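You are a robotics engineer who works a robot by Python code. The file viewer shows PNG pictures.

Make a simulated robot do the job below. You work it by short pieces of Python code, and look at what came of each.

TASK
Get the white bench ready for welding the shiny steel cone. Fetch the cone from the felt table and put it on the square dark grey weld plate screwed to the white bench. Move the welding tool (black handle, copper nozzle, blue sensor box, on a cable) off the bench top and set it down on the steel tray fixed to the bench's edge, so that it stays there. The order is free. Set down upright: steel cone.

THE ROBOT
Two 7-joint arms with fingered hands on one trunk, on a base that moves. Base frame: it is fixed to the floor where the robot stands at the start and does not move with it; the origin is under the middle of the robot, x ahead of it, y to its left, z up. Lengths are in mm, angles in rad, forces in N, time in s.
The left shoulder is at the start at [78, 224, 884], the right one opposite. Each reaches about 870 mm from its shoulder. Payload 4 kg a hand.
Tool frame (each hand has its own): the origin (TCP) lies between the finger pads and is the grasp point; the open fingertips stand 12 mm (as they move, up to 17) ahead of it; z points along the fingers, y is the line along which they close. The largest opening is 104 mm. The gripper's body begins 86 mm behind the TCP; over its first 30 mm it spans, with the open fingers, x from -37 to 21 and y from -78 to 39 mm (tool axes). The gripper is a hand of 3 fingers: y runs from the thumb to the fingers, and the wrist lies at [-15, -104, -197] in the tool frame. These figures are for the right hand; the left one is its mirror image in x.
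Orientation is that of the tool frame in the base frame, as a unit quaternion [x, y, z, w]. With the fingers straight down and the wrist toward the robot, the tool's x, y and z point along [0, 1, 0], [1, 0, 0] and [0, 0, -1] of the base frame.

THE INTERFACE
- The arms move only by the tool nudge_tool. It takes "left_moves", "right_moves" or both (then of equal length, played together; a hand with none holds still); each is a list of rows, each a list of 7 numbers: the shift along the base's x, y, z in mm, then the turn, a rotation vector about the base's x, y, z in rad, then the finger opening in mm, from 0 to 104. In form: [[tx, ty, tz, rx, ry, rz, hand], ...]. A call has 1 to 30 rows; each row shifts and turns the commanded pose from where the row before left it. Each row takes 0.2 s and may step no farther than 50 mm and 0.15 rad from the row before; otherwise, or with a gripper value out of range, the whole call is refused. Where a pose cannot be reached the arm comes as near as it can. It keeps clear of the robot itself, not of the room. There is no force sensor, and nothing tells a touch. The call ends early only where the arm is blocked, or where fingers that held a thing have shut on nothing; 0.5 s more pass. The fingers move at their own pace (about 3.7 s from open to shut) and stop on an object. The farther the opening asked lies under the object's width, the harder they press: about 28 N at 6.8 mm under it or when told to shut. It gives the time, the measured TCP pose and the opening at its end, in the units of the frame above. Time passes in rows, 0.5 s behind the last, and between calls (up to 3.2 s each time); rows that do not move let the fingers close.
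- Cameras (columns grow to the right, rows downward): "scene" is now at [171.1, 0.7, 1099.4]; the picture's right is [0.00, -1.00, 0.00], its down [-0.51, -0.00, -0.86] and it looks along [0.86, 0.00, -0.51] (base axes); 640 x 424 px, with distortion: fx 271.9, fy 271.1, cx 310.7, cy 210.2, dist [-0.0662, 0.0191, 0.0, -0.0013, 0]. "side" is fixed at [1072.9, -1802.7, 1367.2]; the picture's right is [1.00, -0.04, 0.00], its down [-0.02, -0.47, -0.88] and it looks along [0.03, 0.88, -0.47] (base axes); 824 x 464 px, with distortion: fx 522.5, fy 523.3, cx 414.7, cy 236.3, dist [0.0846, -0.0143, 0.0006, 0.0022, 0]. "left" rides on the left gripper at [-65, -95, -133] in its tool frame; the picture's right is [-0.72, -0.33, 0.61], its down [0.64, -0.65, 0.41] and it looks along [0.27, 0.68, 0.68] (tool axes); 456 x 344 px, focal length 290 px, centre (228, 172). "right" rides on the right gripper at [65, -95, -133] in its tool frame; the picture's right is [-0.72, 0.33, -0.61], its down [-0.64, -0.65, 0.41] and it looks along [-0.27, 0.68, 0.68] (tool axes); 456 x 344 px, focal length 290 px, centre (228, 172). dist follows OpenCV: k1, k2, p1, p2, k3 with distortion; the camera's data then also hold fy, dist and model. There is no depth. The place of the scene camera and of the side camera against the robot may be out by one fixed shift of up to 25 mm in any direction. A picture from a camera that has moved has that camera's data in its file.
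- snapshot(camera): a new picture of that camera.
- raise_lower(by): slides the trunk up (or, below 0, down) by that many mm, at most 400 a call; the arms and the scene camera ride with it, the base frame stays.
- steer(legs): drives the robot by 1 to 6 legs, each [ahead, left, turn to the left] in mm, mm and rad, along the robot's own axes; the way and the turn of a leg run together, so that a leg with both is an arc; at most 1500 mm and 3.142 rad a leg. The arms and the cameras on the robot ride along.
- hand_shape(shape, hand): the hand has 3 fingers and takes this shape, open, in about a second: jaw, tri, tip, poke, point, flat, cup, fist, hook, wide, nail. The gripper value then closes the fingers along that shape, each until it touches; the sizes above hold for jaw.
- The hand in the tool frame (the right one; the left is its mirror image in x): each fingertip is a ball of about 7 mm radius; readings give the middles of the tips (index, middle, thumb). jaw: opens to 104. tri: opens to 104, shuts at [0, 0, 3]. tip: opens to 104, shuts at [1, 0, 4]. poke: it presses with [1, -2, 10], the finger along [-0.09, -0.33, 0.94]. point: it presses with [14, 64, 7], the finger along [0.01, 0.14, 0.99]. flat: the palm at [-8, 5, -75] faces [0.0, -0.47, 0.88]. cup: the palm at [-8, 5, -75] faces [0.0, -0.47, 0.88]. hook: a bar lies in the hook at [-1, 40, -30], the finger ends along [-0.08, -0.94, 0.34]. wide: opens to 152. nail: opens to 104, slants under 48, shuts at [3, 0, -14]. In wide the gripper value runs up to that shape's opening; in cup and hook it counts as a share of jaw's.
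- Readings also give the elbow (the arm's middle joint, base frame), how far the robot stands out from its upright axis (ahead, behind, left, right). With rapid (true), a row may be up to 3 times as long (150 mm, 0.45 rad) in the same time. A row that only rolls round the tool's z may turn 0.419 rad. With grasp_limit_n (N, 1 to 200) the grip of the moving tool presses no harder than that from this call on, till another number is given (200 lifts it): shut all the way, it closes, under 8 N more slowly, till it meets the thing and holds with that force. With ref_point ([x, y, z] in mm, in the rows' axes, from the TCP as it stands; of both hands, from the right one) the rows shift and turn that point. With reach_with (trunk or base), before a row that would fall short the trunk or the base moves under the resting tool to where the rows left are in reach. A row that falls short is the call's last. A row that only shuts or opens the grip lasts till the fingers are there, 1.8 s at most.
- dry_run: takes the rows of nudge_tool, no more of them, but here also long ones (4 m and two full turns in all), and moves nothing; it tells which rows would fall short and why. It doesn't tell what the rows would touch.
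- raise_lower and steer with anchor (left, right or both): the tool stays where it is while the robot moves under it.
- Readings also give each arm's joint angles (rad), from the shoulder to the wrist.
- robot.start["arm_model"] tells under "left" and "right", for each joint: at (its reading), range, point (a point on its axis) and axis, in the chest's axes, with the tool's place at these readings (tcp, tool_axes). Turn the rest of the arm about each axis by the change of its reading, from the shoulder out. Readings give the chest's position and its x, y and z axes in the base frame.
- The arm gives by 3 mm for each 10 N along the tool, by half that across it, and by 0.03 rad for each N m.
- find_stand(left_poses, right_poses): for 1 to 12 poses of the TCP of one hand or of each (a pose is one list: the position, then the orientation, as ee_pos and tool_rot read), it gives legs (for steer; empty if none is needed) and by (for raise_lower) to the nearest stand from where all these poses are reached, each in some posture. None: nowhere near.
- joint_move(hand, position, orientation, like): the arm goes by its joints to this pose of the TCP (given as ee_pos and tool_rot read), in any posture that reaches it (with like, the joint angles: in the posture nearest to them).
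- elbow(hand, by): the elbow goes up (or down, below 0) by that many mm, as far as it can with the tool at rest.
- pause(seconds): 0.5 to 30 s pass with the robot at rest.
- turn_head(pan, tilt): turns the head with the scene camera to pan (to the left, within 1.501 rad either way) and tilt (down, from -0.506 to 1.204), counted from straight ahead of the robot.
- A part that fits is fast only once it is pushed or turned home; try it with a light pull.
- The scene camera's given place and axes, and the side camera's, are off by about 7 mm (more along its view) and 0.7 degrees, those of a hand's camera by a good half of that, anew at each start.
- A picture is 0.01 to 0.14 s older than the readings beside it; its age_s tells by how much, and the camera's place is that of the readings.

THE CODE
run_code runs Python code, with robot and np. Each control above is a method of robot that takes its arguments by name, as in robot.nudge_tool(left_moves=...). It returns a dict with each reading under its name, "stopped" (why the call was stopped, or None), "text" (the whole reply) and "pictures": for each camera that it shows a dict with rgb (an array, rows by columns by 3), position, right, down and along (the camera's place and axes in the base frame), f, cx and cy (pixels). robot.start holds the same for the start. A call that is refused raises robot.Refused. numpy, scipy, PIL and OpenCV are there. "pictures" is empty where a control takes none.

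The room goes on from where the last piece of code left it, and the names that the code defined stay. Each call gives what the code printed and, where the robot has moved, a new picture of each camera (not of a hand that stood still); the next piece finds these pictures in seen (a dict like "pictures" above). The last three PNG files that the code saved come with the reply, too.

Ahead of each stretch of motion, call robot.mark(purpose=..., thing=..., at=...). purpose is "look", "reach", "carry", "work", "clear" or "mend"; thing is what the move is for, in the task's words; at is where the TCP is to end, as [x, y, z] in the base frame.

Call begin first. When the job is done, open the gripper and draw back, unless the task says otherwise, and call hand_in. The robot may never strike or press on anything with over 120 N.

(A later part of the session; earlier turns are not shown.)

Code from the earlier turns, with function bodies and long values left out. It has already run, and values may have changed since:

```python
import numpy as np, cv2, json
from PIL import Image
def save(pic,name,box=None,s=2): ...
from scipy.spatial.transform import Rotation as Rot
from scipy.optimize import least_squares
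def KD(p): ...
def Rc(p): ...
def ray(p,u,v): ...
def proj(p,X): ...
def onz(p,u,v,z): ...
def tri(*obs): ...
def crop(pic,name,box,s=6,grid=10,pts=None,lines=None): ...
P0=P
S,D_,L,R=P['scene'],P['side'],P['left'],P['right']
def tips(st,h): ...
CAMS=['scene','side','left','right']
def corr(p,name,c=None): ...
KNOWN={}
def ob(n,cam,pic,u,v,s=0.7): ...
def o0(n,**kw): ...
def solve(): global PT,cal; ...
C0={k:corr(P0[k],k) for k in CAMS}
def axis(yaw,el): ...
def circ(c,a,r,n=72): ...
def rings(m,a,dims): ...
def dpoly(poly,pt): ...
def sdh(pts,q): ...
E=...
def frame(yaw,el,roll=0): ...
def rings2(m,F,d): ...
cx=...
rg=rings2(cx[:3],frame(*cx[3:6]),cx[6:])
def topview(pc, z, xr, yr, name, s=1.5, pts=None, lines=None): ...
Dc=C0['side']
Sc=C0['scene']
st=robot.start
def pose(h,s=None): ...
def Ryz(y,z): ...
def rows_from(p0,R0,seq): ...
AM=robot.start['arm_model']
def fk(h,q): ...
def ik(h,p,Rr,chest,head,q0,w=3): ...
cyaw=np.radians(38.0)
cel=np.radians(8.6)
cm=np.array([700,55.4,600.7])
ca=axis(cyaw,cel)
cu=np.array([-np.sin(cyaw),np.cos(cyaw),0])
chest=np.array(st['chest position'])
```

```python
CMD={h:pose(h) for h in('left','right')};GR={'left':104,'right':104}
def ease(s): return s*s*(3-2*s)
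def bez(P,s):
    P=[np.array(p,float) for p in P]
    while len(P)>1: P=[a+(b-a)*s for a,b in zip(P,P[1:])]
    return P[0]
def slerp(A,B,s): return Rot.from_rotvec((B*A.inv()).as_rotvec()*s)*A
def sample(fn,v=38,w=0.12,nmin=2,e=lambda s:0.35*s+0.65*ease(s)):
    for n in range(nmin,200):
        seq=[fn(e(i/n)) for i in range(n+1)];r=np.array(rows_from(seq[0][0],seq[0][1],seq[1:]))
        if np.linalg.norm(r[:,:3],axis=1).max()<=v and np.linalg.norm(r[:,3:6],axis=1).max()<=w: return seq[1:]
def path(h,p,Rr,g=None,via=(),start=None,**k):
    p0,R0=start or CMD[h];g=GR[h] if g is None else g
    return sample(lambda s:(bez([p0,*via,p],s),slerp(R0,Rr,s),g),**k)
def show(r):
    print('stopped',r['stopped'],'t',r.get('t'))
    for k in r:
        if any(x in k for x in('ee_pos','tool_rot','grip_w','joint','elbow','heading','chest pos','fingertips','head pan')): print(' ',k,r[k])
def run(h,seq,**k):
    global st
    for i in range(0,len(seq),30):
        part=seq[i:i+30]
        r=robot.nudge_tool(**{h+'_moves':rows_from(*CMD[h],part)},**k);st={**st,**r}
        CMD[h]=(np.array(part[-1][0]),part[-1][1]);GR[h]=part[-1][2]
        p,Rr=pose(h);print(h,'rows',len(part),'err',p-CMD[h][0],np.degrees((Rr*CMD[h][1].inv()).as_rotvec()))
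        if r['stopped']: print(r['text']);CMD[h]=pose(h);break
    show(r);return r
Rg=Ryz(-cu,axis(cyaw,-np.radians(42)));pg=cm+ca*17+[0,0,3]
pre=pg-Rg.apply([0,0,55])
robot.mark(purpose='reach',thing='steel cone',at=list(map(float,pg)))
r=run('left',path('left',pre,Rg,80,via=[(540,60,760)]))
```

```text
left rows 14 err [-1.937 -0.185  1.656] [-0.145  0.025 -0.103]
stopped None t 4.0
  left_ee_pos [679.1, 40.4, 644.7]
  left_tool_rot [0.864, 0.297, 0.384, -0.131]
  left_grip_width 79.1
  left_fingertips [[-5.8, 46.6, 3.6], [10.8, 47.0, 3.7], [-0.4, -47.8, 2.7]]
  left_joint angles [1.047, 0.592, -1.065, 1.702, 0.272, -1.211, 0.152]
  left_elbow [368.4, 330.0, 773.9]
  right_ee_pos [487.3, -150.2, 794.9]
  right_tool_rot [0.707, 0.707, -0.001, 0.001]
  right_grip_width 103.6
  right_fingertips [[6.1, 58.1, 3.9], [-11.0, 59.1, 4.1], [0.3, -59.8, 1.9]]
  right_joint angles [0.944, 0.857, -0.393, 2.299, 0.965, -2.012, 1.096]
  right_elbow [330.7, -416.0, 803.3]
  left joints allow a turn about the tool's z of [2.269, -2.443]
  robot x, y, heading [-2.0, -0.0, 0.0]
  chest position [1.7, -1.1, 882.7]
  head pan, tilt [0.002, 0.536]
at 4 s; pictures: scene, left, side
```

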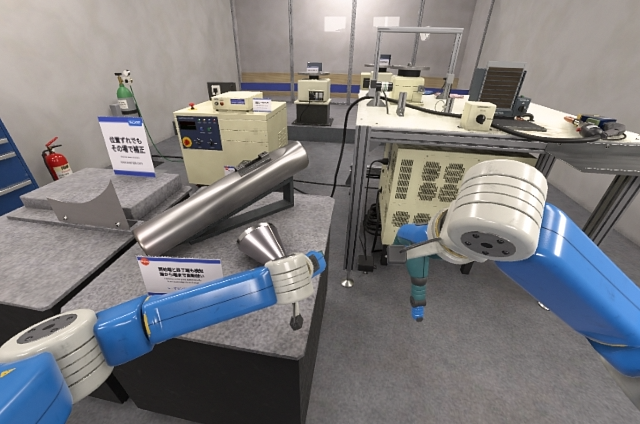

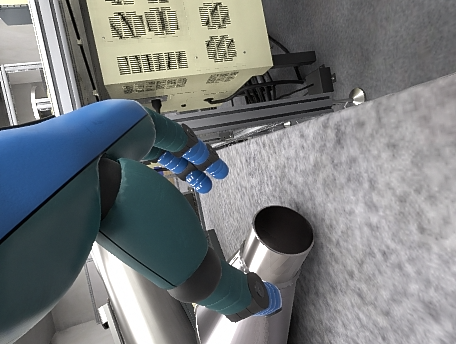

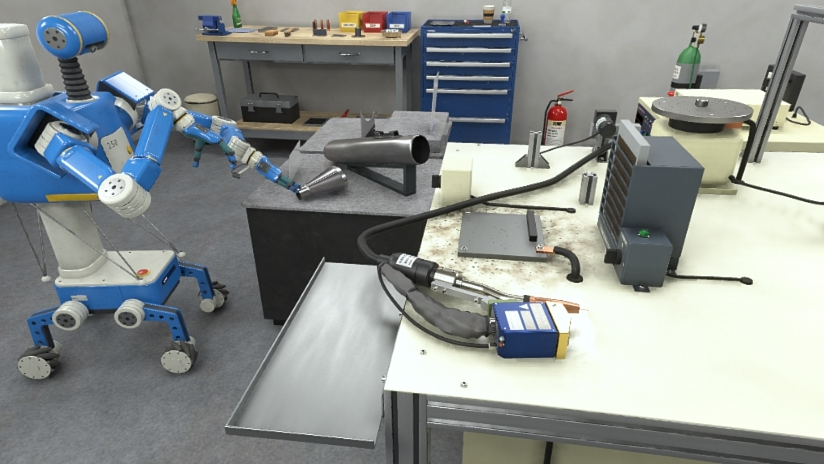

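```python
def snap(c):
    global st
    r=robot.snapshot(camera=c); st={**st,**{k:v for k,v in r.items() if k!='pictures'}}
    return r['pictures'][c]
P1={c:snap(c) for c in CAMS};C1={k:corr(P1[k],k) for k in CAMS};st1=dict(st)
print(st['left_ee_pos'])
T1=tips(st,'left')
crop(P1['left'],'a.png',(170,70,390,344),4,lines=[proj(C1['left'],r) for r in rg],pts=proj(C1['left'],np.vstack([T1,PT['foot']])))
crop(P1['right'],'b.png',(0,0,160,140),6,lines=[proj(C1['right'],r) for r in rg],pts=proj(C1['right'],T1))
```

```text
[679.1, 40.4, 644.7]
at 4 s; pictures: a.png, b.png
```

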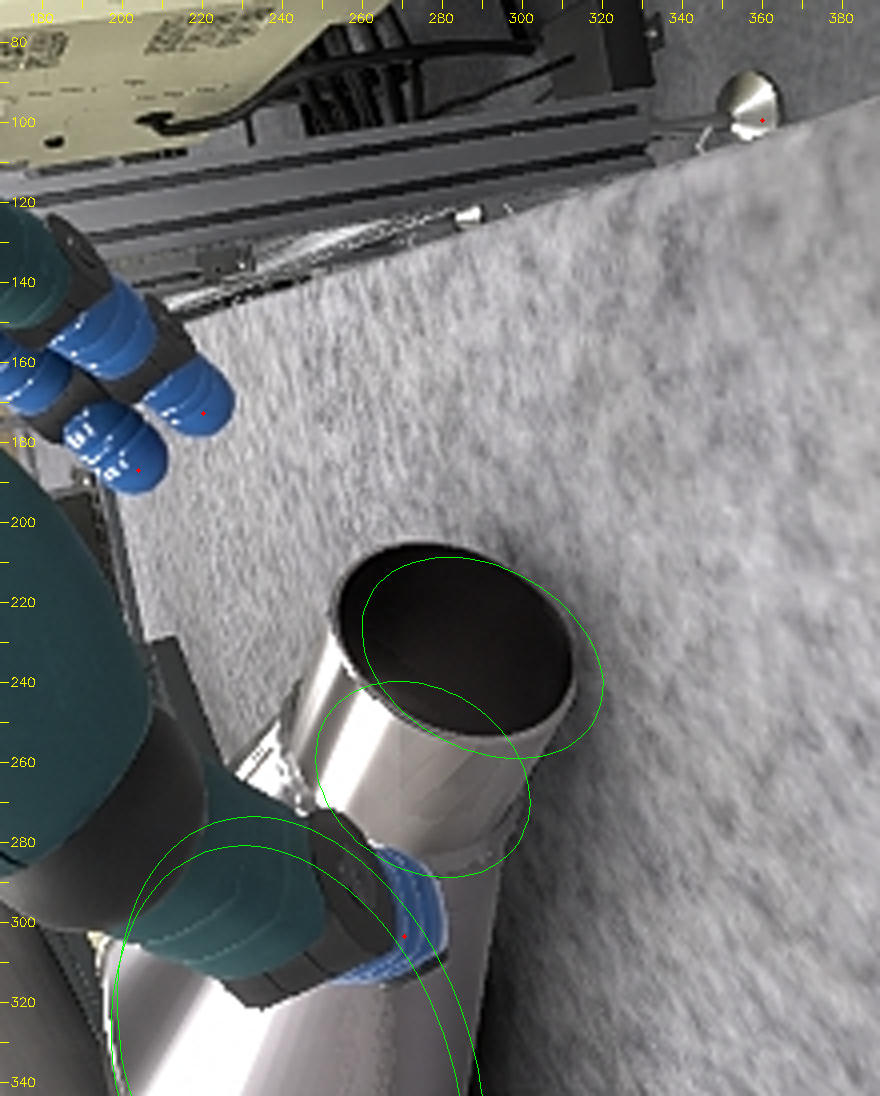

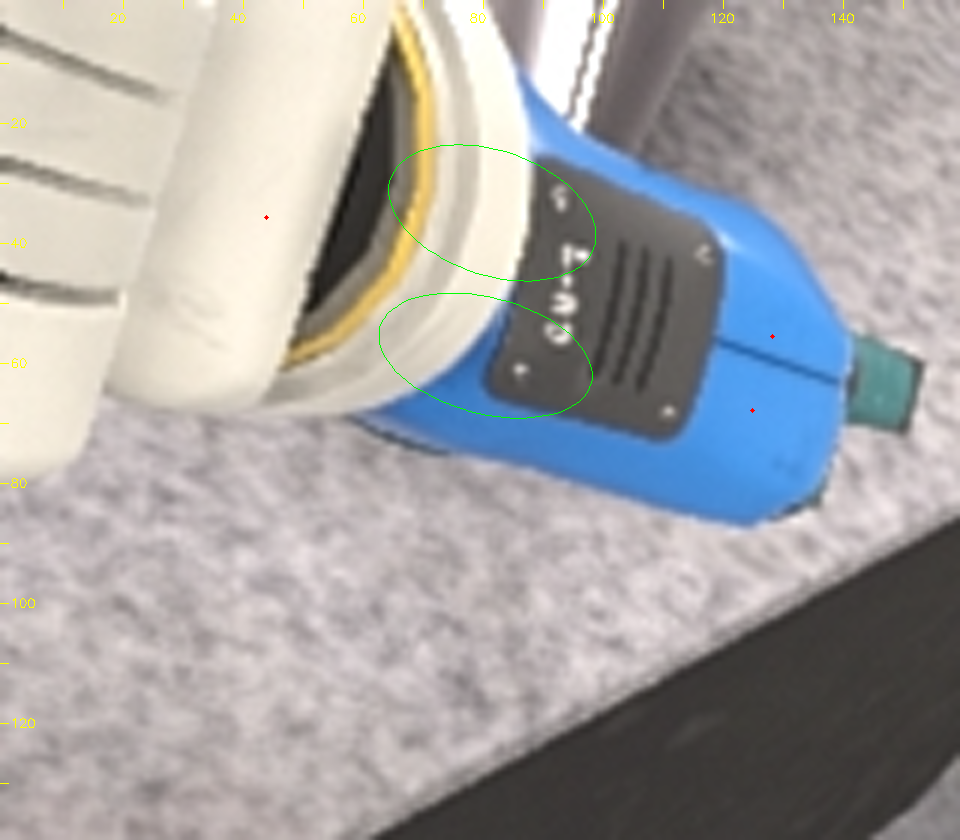

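```python
pe=proj(C1['left'],rg[0]);pc_=proj(C1['left'],cx[:3])[0];off=pc_-(pe.max(0)+pe.min(0))/2;print(off,pe.max(0)-pe.min(0))
ob('mouth','left',P1['left'],283.2+off[0],229.5+off[1],1.0)
ob('foot','left',P1['left'],356.5,96,1.2)
for i,n in enumerate(['Li1','Lm1','Lt1']): KNOWN[n]=(T1[i],np.ones(3)*1.0)
ob('Li1','left',P1['left'],219.3,169.7,1);ob('Lm1','left',P1['left'],202.7,184.2,1)
solve();print(PT['mouth'],PT['tNR'],PT['plateN'])
C1={k:corr(P1[k],k) for k in CAMS};C0={k:corr(P0[k],k) for k in CAMS}
E1={('left',(0,)):[(252.7,222),(275,204.8),(313.8,237),(292,254.3),(268,246.5),(302,214)],('left',(0,1)):[(245,241),(304,262)],('left',(1,2,3)):[(196,312),(288,340),(292,300),(234,257)]}
def fc(x):
    rg=rings2(x[:3],frame(*x[3:6]),x[6:]);r=[[x[12]/.01,x[5]/0.03,rg[0][:,2].min()-rg[2][:,2].min()]]
    for EE,CC in((E,C0),(E1,C1)):
        for (c,idx),pts in EE.items(): r.append(sdh(proj(CC[c],np.vstack([rg[i] for i in idx])),np.array(pts)))
    return np.concatenate(r)
res=least_squares(fc,cx,x_scale=[1,1,1,.01,.01,.01]+[1]*7);cx=res.x;print(cx,np.degrees(cx[3:6]),res.fun.std())
rg=rings2(cx[:3],frame(*cx[3:6]),cx[6:]);print([r[:,2].min() for r in rg])
```

```text
[-0.077 -1.97 ] [60.242 50.297]
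shift [ 5.653  6.586 13.45 ]
scene [0.723 0.488 0.132] [ 0.179  0.389 -0.273]
side [ 0.604 -1.916  1.016] [ 0.18  -0.272  0.027]
left [-0.218  1.715 -5.004] [-0.202  0.38  -0.065]
right [ 0.867 -3.418 -1.94 ] [0.018 0.448 0.27 ]
  res mouth left [-0.132 -4.363]
[698.311  52.798 603.798] [493.73   21.766 578.553] [1193.776 -906.913  880.388]
[698.768  52.585 603.422   0.67    0.136   0.004  22.237  38.892 166.671 184.482  63.86   45.465  -0.   ] [38.39   7.765  0.233] 0.703515024539259
[np.float64(581.3889789368184), np.float64(586.6436467771911), np.float64(580.8931488869384), np.float64(583.2995213454656)]
at 4 s; pictures: none, as the robot has not moved
```

```python
cm=cx[:3].copy();cyaw,cel=cx[3],cx[4];ca=axis(cyaw,cel)
pg=cm+ca*21-Rg.apply([1.2,0,3.5])+[1.2,0,-1.0]
print(pg)
robot.mark(purpose='reach',thing='steel cone',at=list(map(float,pg)))
seq=path('left',pg,Rg,62,v=16)+[(pg,Rg,62),(pg,Rg,0),(pg,Rg,0),(pg,Rg,0)]
r=run('left',seq)
```

```text
[713.595  63.411 606.709]
left rows 9 err [-1.195  0.189 -0.009] [-0.145  0.025 -0.103]
stopped None t 7.1
  left_ee_pos [712.4, 63.6, 606.7]
  left_tool_rot [0.864, 0.297, 0.384, -0.131]
  left_grip_width 35.9
  left_fingertips [[-5.5, 26.0, 4.0], [11.6, 25.9, 3.9], [-0.6, -28.5, 3.2]]
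  left_joint angles [1.012, 0.586, -1.077, 1.555, 0.248, -1.054, 0.129]
  left_elbow [361.0, 329.0, 765.6]
  right_ee_pos [487.4, -150.1, 794.9]
  right_tool_rot [0.707, 0.708, -0.001, 0.001]
  right_grip_width 103.6
  right_fingertips [[6.1, 58.1, 3.9], [-11.0, 59.1, 4.1], [0.3, -59.8, 1.9]]
  right_joint angles [0.944, 0.857, -0.393, 2.299, 0.965, -2.012, 1.096]
  right_elbow [330.7, -416.0, 803.3]
  left joints allow a turn about the tool's z of [1.92, -2.269]
  robot x, y, heading [-2.0, -0.0, 0.0]
  chest position [1.8, -1.0, 882.7]
  head pan, tilt [0.002, 0.536]
at 7 s; pictures: scene, left, side
```

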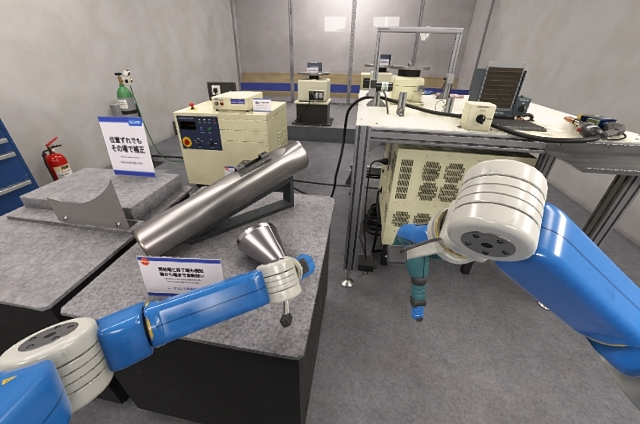

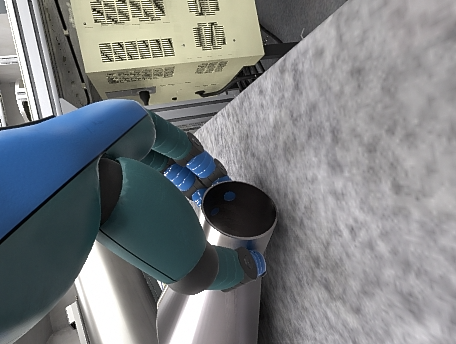

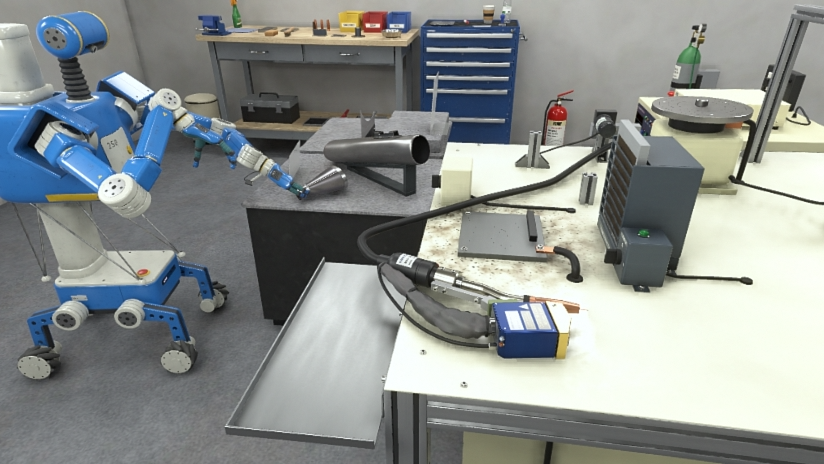

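```python
pG,RG=pose('left');Lgrasp=seen['left']
cone_t=[RG.inv().apply(r-pG) for r in rg]   # rings in the tool frame
allt=np.vstack(cone_t);ztab=np.vstack(rg)[:,2].min()
cu=np.array([-np.sin(cyaw),np.cos(cyaw),0])
def up(s):
    a=min(1,s/0.8);a=np.sin(a*np.pi/2)**1.0*0.6+0.4*a
    b=ease(max(0,(s-0.15)/0.85));c=ease(max(0,(s-0.3)/0.7))
    Rr=Rot.from_euler('z',np.radians(85)*b)*Rot.from_rotvec(cu*(np.pi/2+cel)*a)*Rg
    z=ztab+(12*s+100*s**2.5)-Rr.apply(allt)[:,2].min()
    return np.array([pg[0]-125*c,pg[1]+45*c*c,z if s>0 else pg[2]]),Rr,0
seq=sample(up,v=26,w=0.115)
sign=np.array([[x,y,z] for x,z in zip(np.linspace(636,652,6),np.linspace(586,702,6)) for y in np.linspace(208,405,12)])
from scipy.spatial.distance import cdist
print(len(seq),seq[-1][0],min(cdist(R_.apply(allt)+p_,sign).min() for p_,R_,_ in seq))
d=robot.dry_run(left_moves=rows_from(*CMD['left'],seq[:30]))['text'];print(d)
if 'every row' in d:
    robot.mark(purpose='carry',thing='steel cone',at=list(map(float,seq[-1][0])))
    r=run('left',seq)
```

```text
37 [588.595 108.411 859.702] 46.88724854234685
every row is in reach
left fingertips at the last pose, as now bent (base frame): [[624.0, 107.0, 832.0], [619.0, 116.0, 819.0], [575.0, 85.0, 828.0]]
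left rows 30 err [-0.579 -1.116  0.458] [0.06  0.111 0.07 ]
left rows 7 err [-0.995 -0.711  0.098] [-0.102  0.095  0.209]
stopped None t 16.1
  left_ee_pos [587.6, 107.7, 859.8]
  left_tool_rot [0.429, 0.799, -0.197, 0.372]
  left_grip_width 34.7
  left_fingertips [[-6.6, 25.9, 3.9], [11.3, 24.4, 2.6], [1.0, -27.8, 2.6]]
  left_joint angles [0.874, 0.885, -0.382, 2.229, 0.695, -1.557, 1.918]
  left_elbow [310.8, 429.4, 793.9]
  right_ee_pos [486.9, -148.4, 796.2]
  right_tool_rot [0.707, 0.708, -0.002, 0.001]
  right_grip_width 103.6
  right_fingertips [[6.1, 58.1, 3.9], [-11.0, 59.1, 4.1], [0.3, -59.8, 1.9]]
  right_joint angles [0.944, 0.857, -0.393, 2.297, 0.965, -2.012, 1.096]
  right_elbow [330.7, -416.0, 803.3]
  left joints allow a turn about the tool's z of [1.222, -1.222]
  robot x, y, heading [-2.0, -0.0, 0.0]
  chest position [3.5, -0.1, 882.1]
  head pan, tilt [0.002, 0.536]
at 16 s; pictures: scene, left, side
```

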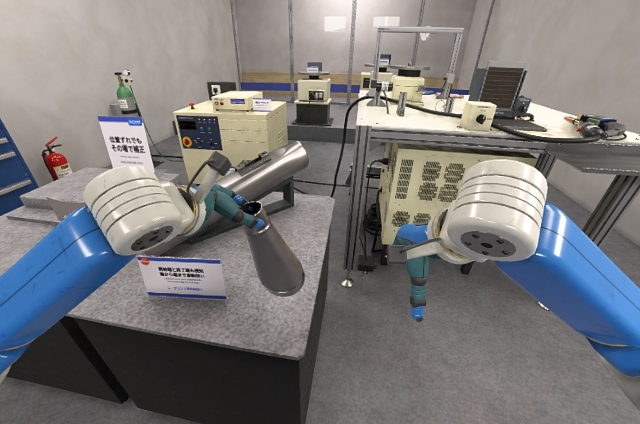

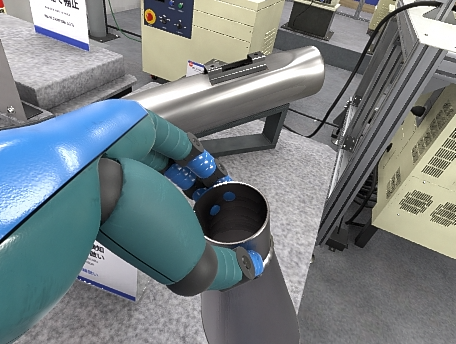

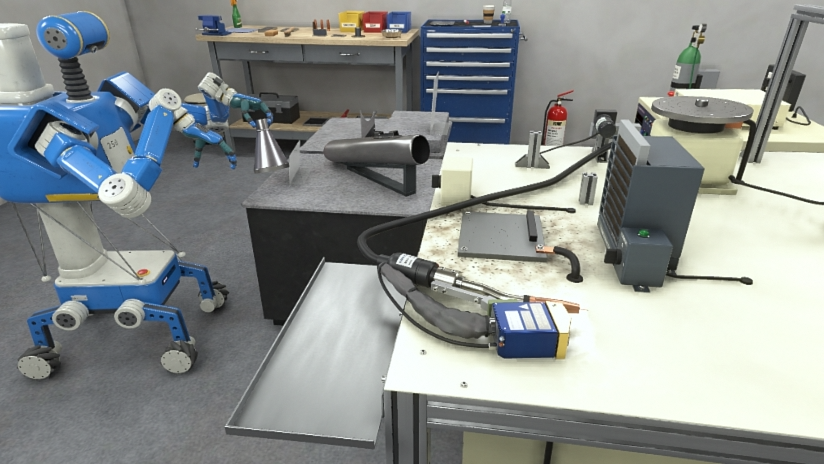

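```python
P2={c:snap(c) for c in CAMS};C2={k:corr(P2[k],k) for k in CAMS};st2=dict(st)
p,Rr=pose('left');rr=[Rr.apply(c)+p for c in cone_t];T2=tips(st,'left')
crop(P2['left'],'a.png',(160,140,330,344),5,lines=[proj(C2['left'],r) for r in rr],pts=proj(C2['left'],T2))
crop(P2['scene'],'b.png',(215,185,325,305),8,lines=[proj(C2['scene'],r) for r in rr],pts=proj(C2['scene'],T2))
crop(P2['side'],'c.png',(235,95,315,185),10,lines=[proj(C2['side'],r) for r in rr],pts=proj(C2['side'],T2))
Dc=C2['side']
zb=PT['plateN'][2]-10;print(zb,PT['benchL'])
for n,(u,v,z) in dict(benchR=(384.5,389,zb),benchL=(446,142.5,zb),pl1=(458,252,zb+10),pl2=(546.5,257,zb+10),pl3=(539,215,zb+10),pl4=(463,211,zb+10)).items(): print(n,onz(Dc,u,v,z))
print('wheel',onz(Dc,197,366,0),onz(Dc,225,308,0))
```

```text
870.3879488648779 [1234.593 -173.986  867.982]
benchR [ 1055.674 -1260.125   870.388]
benchL [1233.959 -181.013  870.388]
pl1 [1193.463 -907.713  880.388]
pl2 [1359.47  -933.31   880.388]
pl3 [1390.916 -747.67   880.388]
pl4 [1225.277 -719.326  880.388]
wheel [ 296.26 -193.83    0.  ] [292.622 183.078   0.   ]
at 16 s; pictures: a.png, b.png, c.png
```

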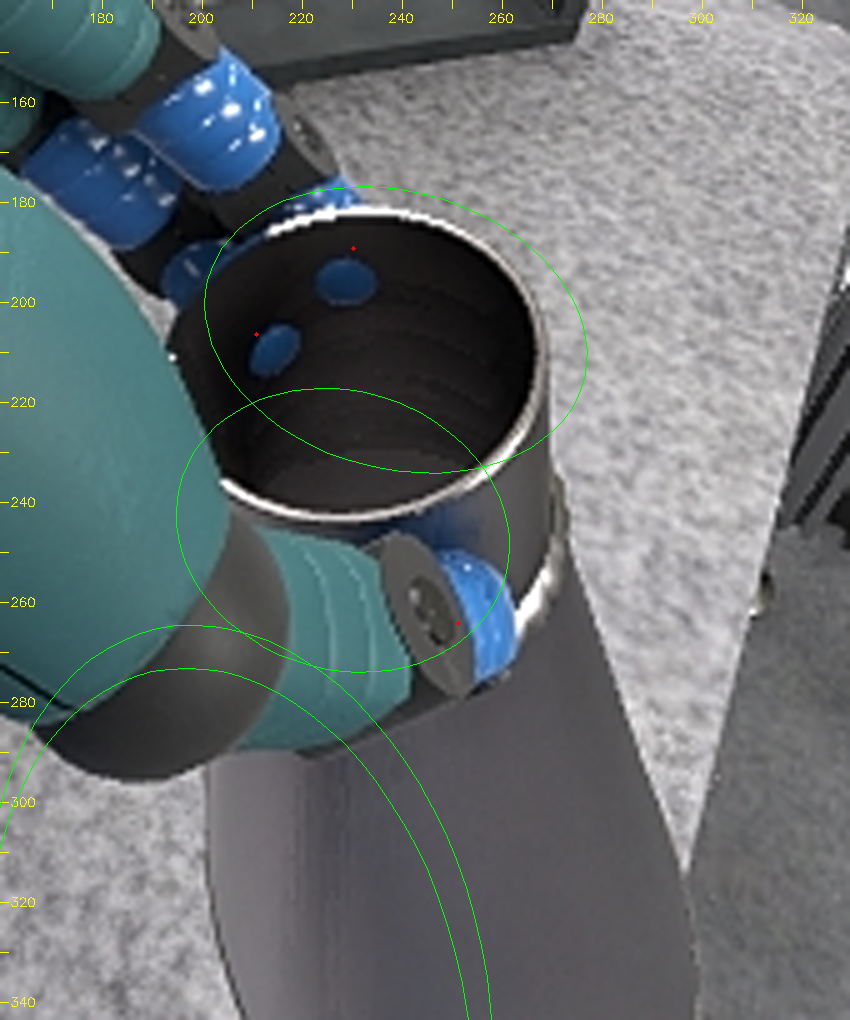

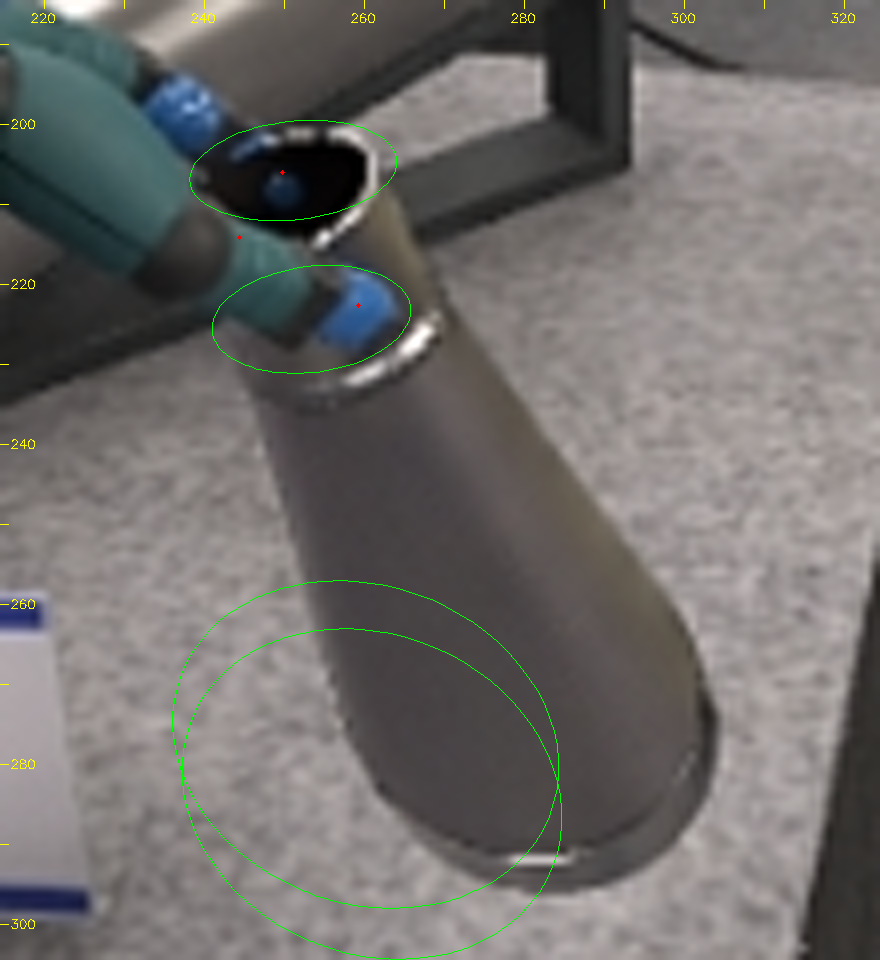

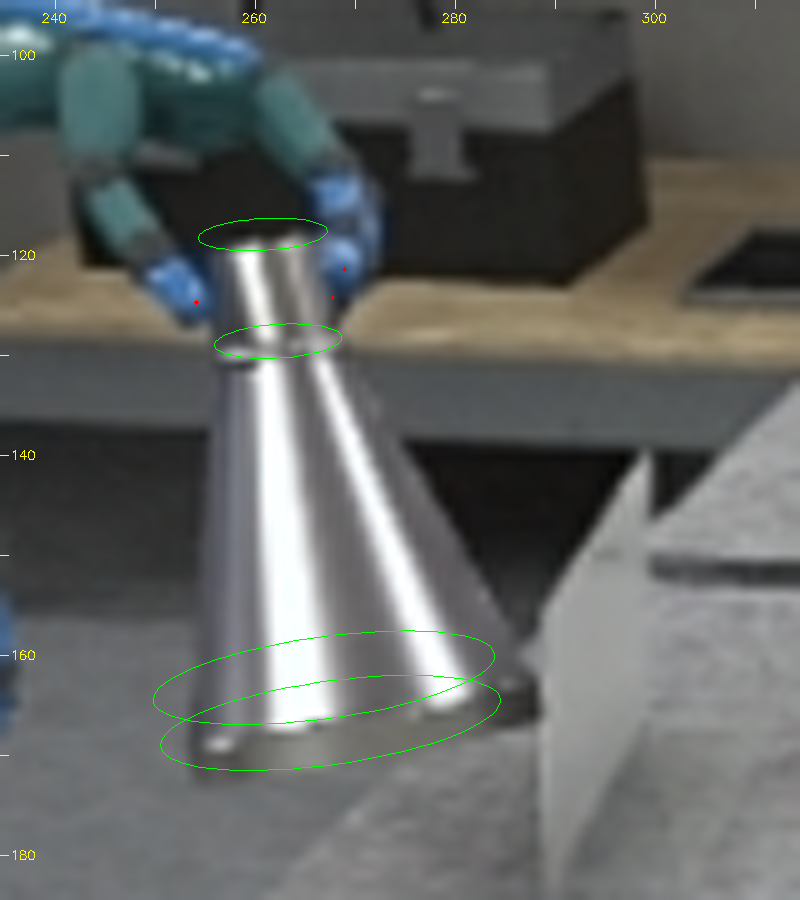

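```python
E2={('left',(0,)):[(232,180.7),(255,186.5),(269.5,211),(258,235),(228,243.7),(205,237),(194,208),(211,186)],
('left',(1,2,3)):[(200.5,300),(203,328),(208,342),(299.5,336),(295,310),(282,274)],
('scene',(0,)):[(253,200.3),(261.7,205),(255,215),(238.7,206.5)],
('scene',(1,)):[(269.5,224.5),(261,232),(252,234.3)],
('scene',(1,2,3)):[(250,246),(256,269),(262,284),(274,294.3),(284,296),(298,290.3),(304.3,277),(300.5,264),(283,239.5)],
('side',(1,2,3)):[(255,140),(253.7,165),(256,172.5),(270,171),(286,166.7),(286,158),(277,143)]}
dims=cx[6:].copy()
def fitcone(EE,CC,m0,F0,dims,free=False):
    def f(x):
        d=dims+(np.r_[x[6:],0] if free else 0)
        rg=rings2(m0+x[:3],Rot.from_rotvec(x[3:6]/100).as_matrix()@F0,d);r=[x[:6]/30,x[6:]/2]
        for (c,idx),pts in EE.items(): r.append(sdh(proj(CC[c],np.vstack([rg[i] for i in idx])),np.array(pts)))
        return np.concatenate(r)
    res=least_squares(f,np.zeros(12)+1e-3);x=res.x;print('fit',res.fun.std(),x)
    return m0+x[:3],Rot.from_rotvec(x[3:6]/100).as_matrix()@F0,dims+(np.r_[x[6:],0] if free else 0)
mt=RG.inv().apply(cm-pG);Ft=RG.inv().as_matrix()@frame(*cx[3:6])
m,F,dims2=fitcone(E2,C2,p+Rr.apply(mt),Rr.as_matrix()@Ft,dims,True)
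mt=Rr.inv().apply(m-p);Ft=Rr.inv().as_matrix()@F;print(m,F[:,0],dims2,mt,Ft)
B=np.array([1056,-1260.,0]);bh=-0.164;e1=axis(bh,0);e2=axis(bh+np.pi/2,0)
def W(a,b,z=0): return B+a*e1+b*e2+[0,0,z]
def Bn(X): X=np.array(X,float)-B; return np.stack([X@e1,X@e2,X[...,2]],-1)
stand=W(-520,330);print(stand)
robot.mark(purpose='carry',thing='steel cone',at=list(map(float,W(68,438,1210))))
r=robot.raise_lower(by=350);st={**st,**r};print(r['stopped'])
r=robot.steer(legs=[[120,-430,-0.164],[577,-340,0]]);st={**st,**r};show(r)
```

```text
fit 0.47496833706461294 [ -2.95    3.335  -4.368 -23.381 -14.857   0.396   0.324   1.585   0.101  -0.206   0.871  -0.358]
[585.347 110.412 873.238] [ 0.143 -0.232 -0.962] [ 22.561  40.477 166.772 184.276  64.731  45.107  -0.   ] [ -8.001  -0.314 -11.353] [[ 0.559 -0.007  0.829]
 [-0.013 -1.     0.001]
 [ 0.829 -0.012 -0.559]]
[ 596.855 -849.53     0.   ]
None
stopped None t 27.4
  left_ee_pos [1199.0, -848.0, 1210.1]
  left_tool_rot [0.491, 0.763, -0.225, 0.356]
  left_grip_width 33.3
  left_fingertips [[-5.4, 26.5, 4.1], [12.0, 25.6, 3.4], [-0.5, -29.1, 3.1]]
  left_joint angles [0.881, 0.892, -0.386, 2.231, 0.702, -1.555, 1.923]
  left_elbow [975.3, -487.9, 1142.6]
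  right_ee_pos [1058.9, -1086.7, 1145.3]
  right_tool_rot [0.76, 0.65, -0.002, -0.002]
  right_grip_width 103.6
  right_fingertips [[6.1, 58.1, 3.9], [-11.0, 59.1, 4.1], [0.3, -59.8, 1.9]]
  right_joint angles [0.946, 0.859, -0.393, 2.297, 0.969, -2.014, 1.098]
  right_elbow [858.1, -1322.5, 1151.2]
  robot x, y, heading [601.9, -858.9, -0.159]
  chest position [604.1, -862.3, 1231.0]
  head pan, tilt [0.002, 0.536]
at 27 s; pictures: scene, right, left, side
```

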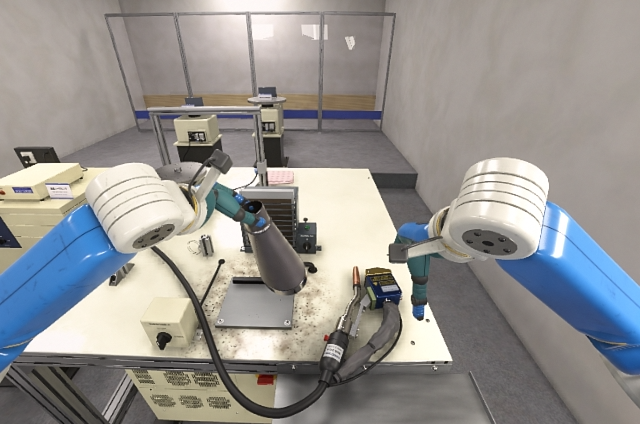

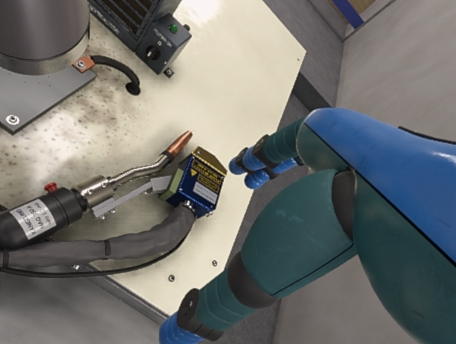

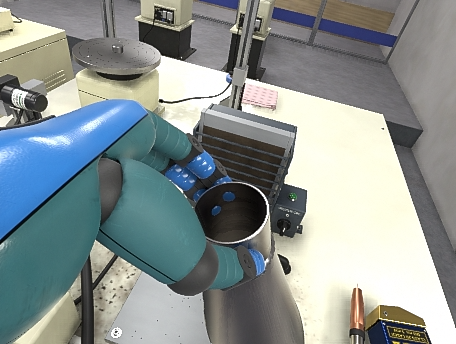

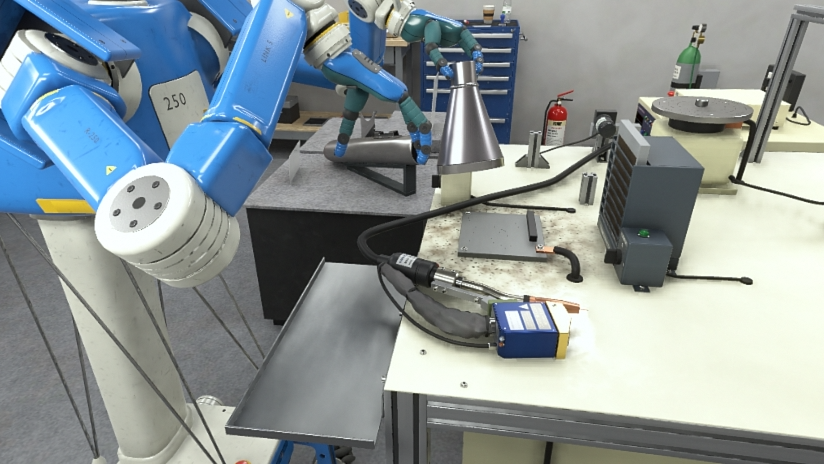

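```python
P3={c:snap(c) for c in CAMS};C3={k:corr(P3[k],k) for k in CAMS};st3=dict(st)
CMD={h:pose(h) for h in('left','right')}
T3=np.vstack([tips(st,'left'),tips(st,'right')])
crop(P3['scene'],'a.png',(270,250,500,424),7,pts=proj(C3['scene'],T3))
crop(P3['right'],'b.png',(0,105,240,325),6.5)
crop(P3['scene'],'c.png',(130,190,340,424),6)
```

```text
at 27 s; pictures: a.png, b.png, c.png
```

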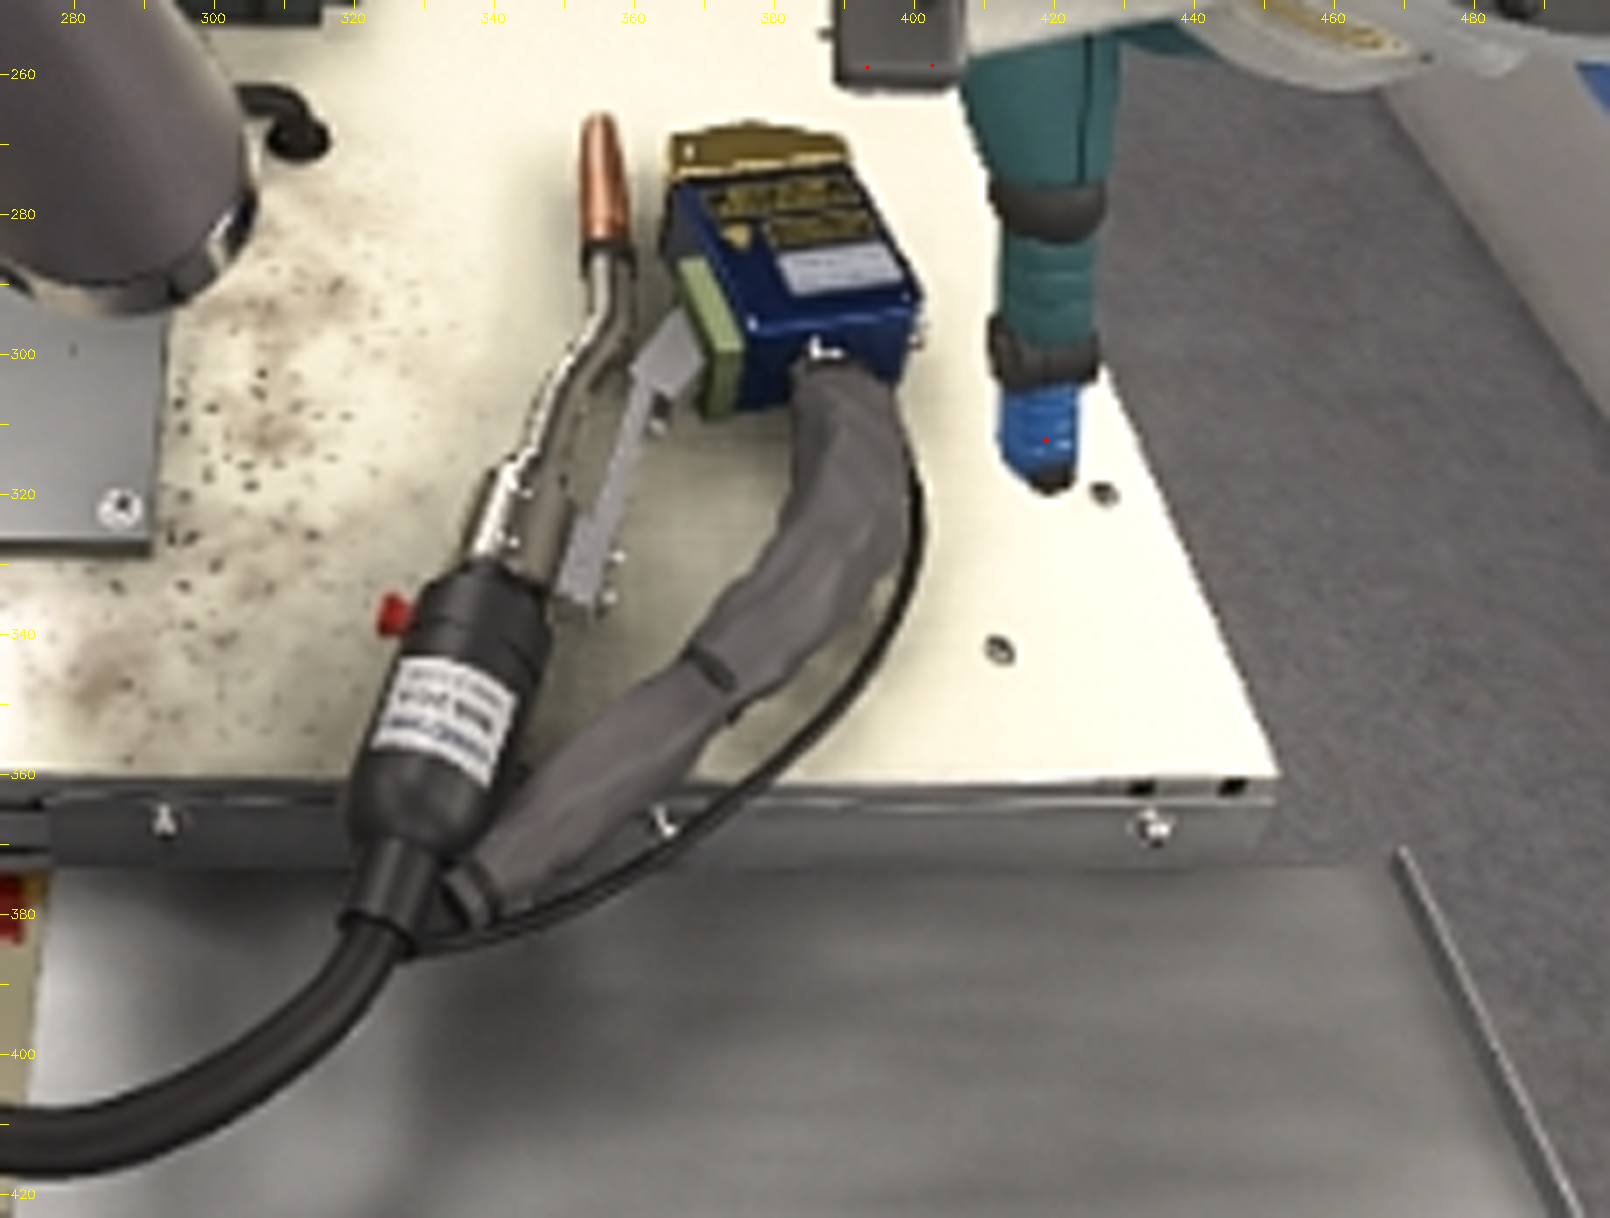

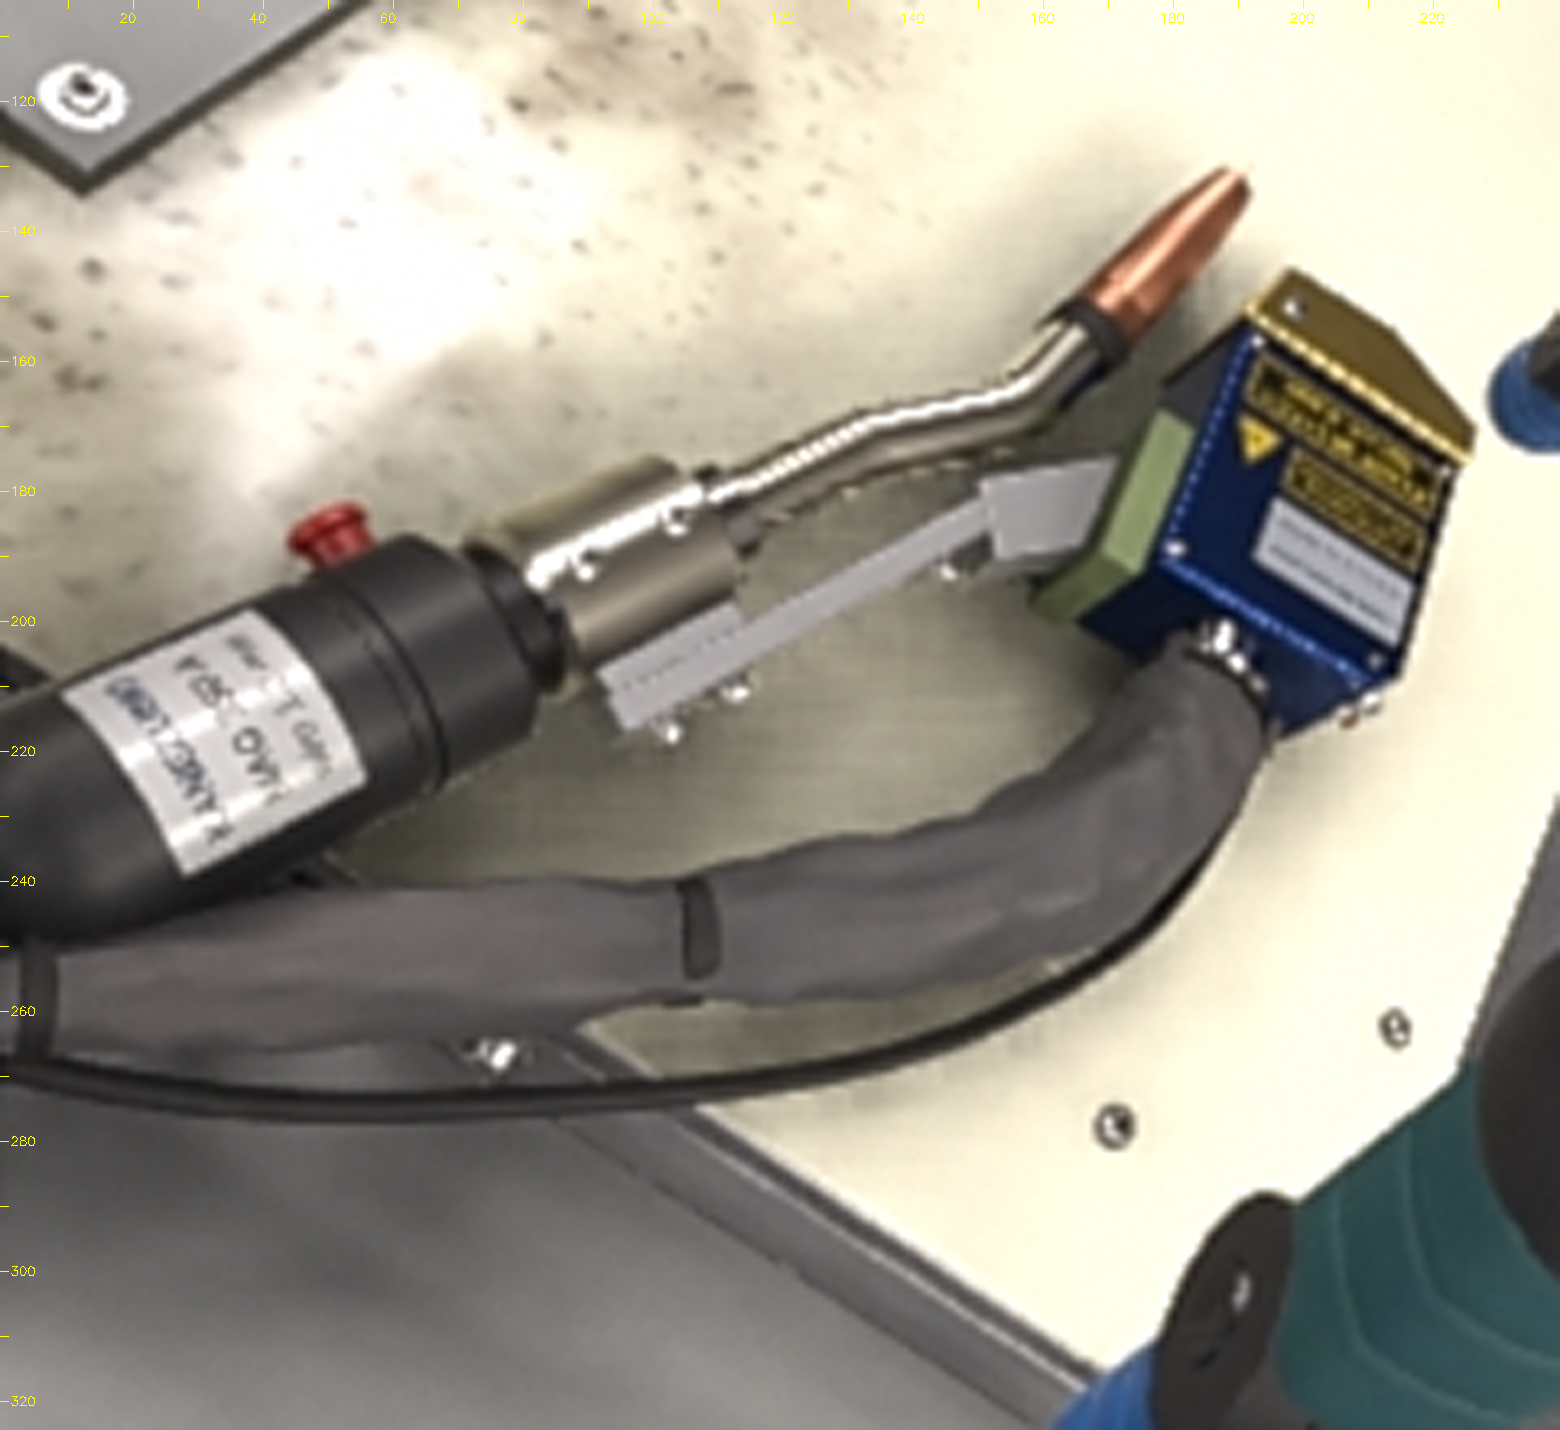

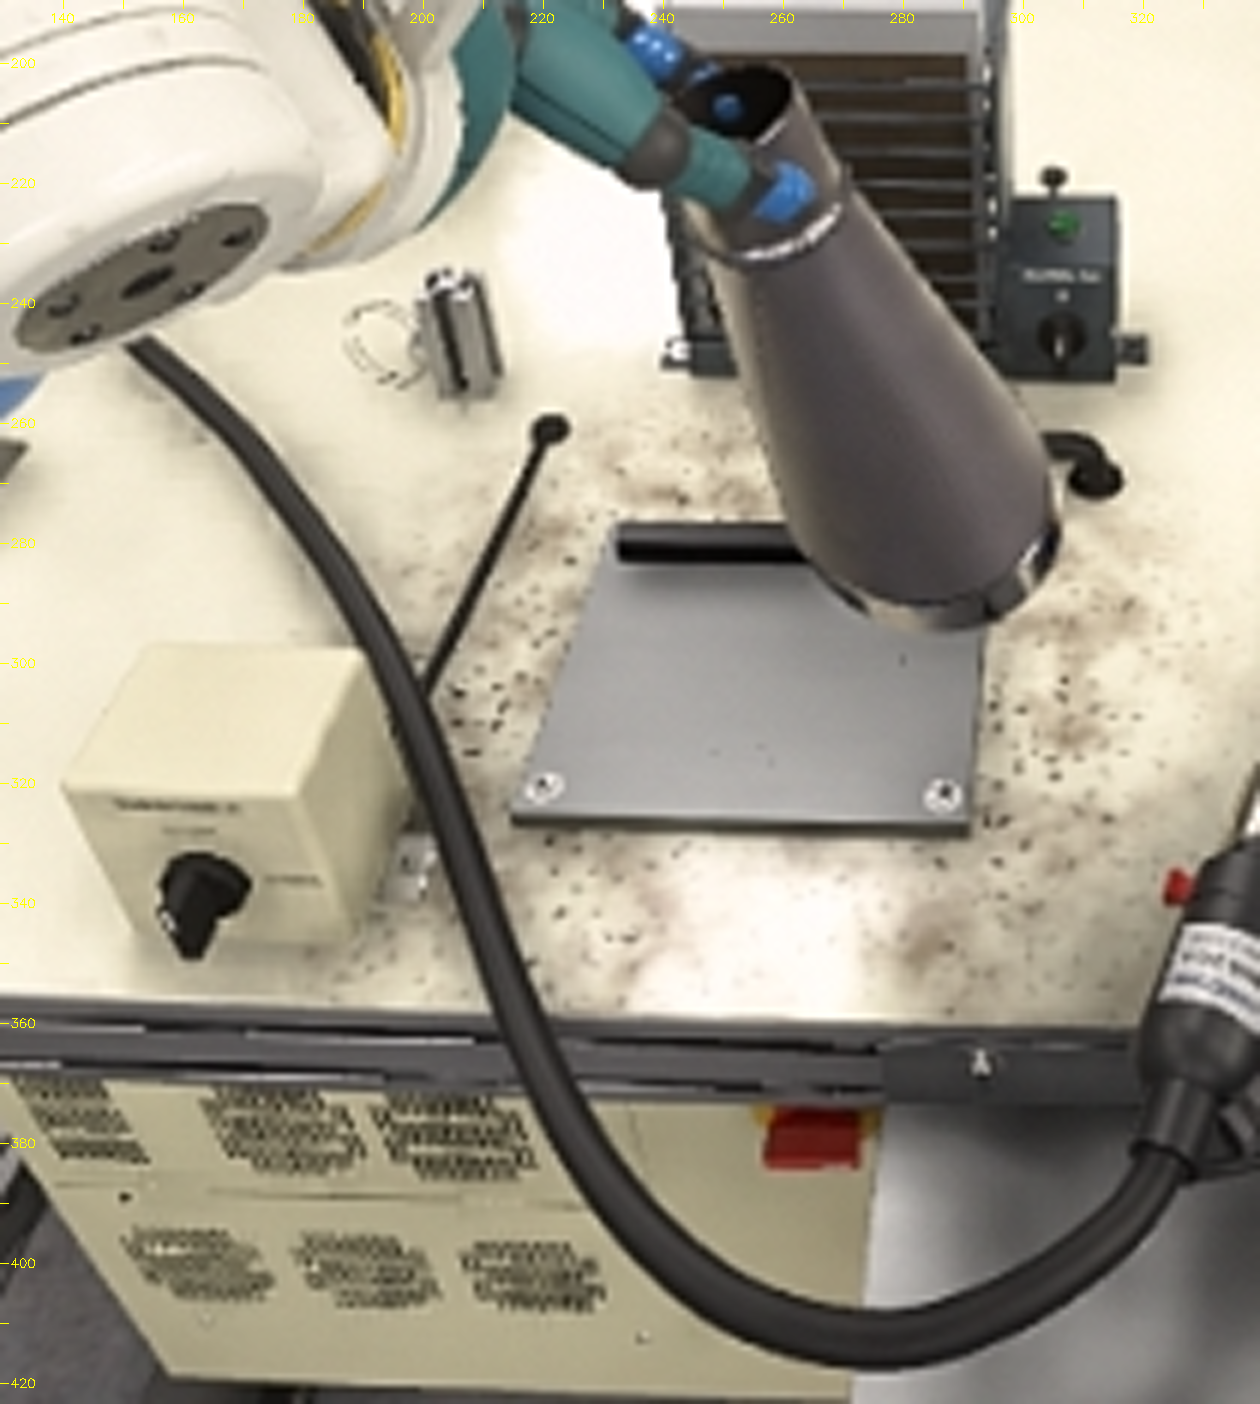

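```python
crop(P3['right'],'a.png',(0,0,220,150),6)
crop(P3['side'],'b.png',(320,40,520,190),7,pts=proj(C3['side'],T3))
crop(P3['left'],'c.png',(90,160,456,344),4)
```

```text
at 27 s; pictures: a.png, b.png, c.png
```

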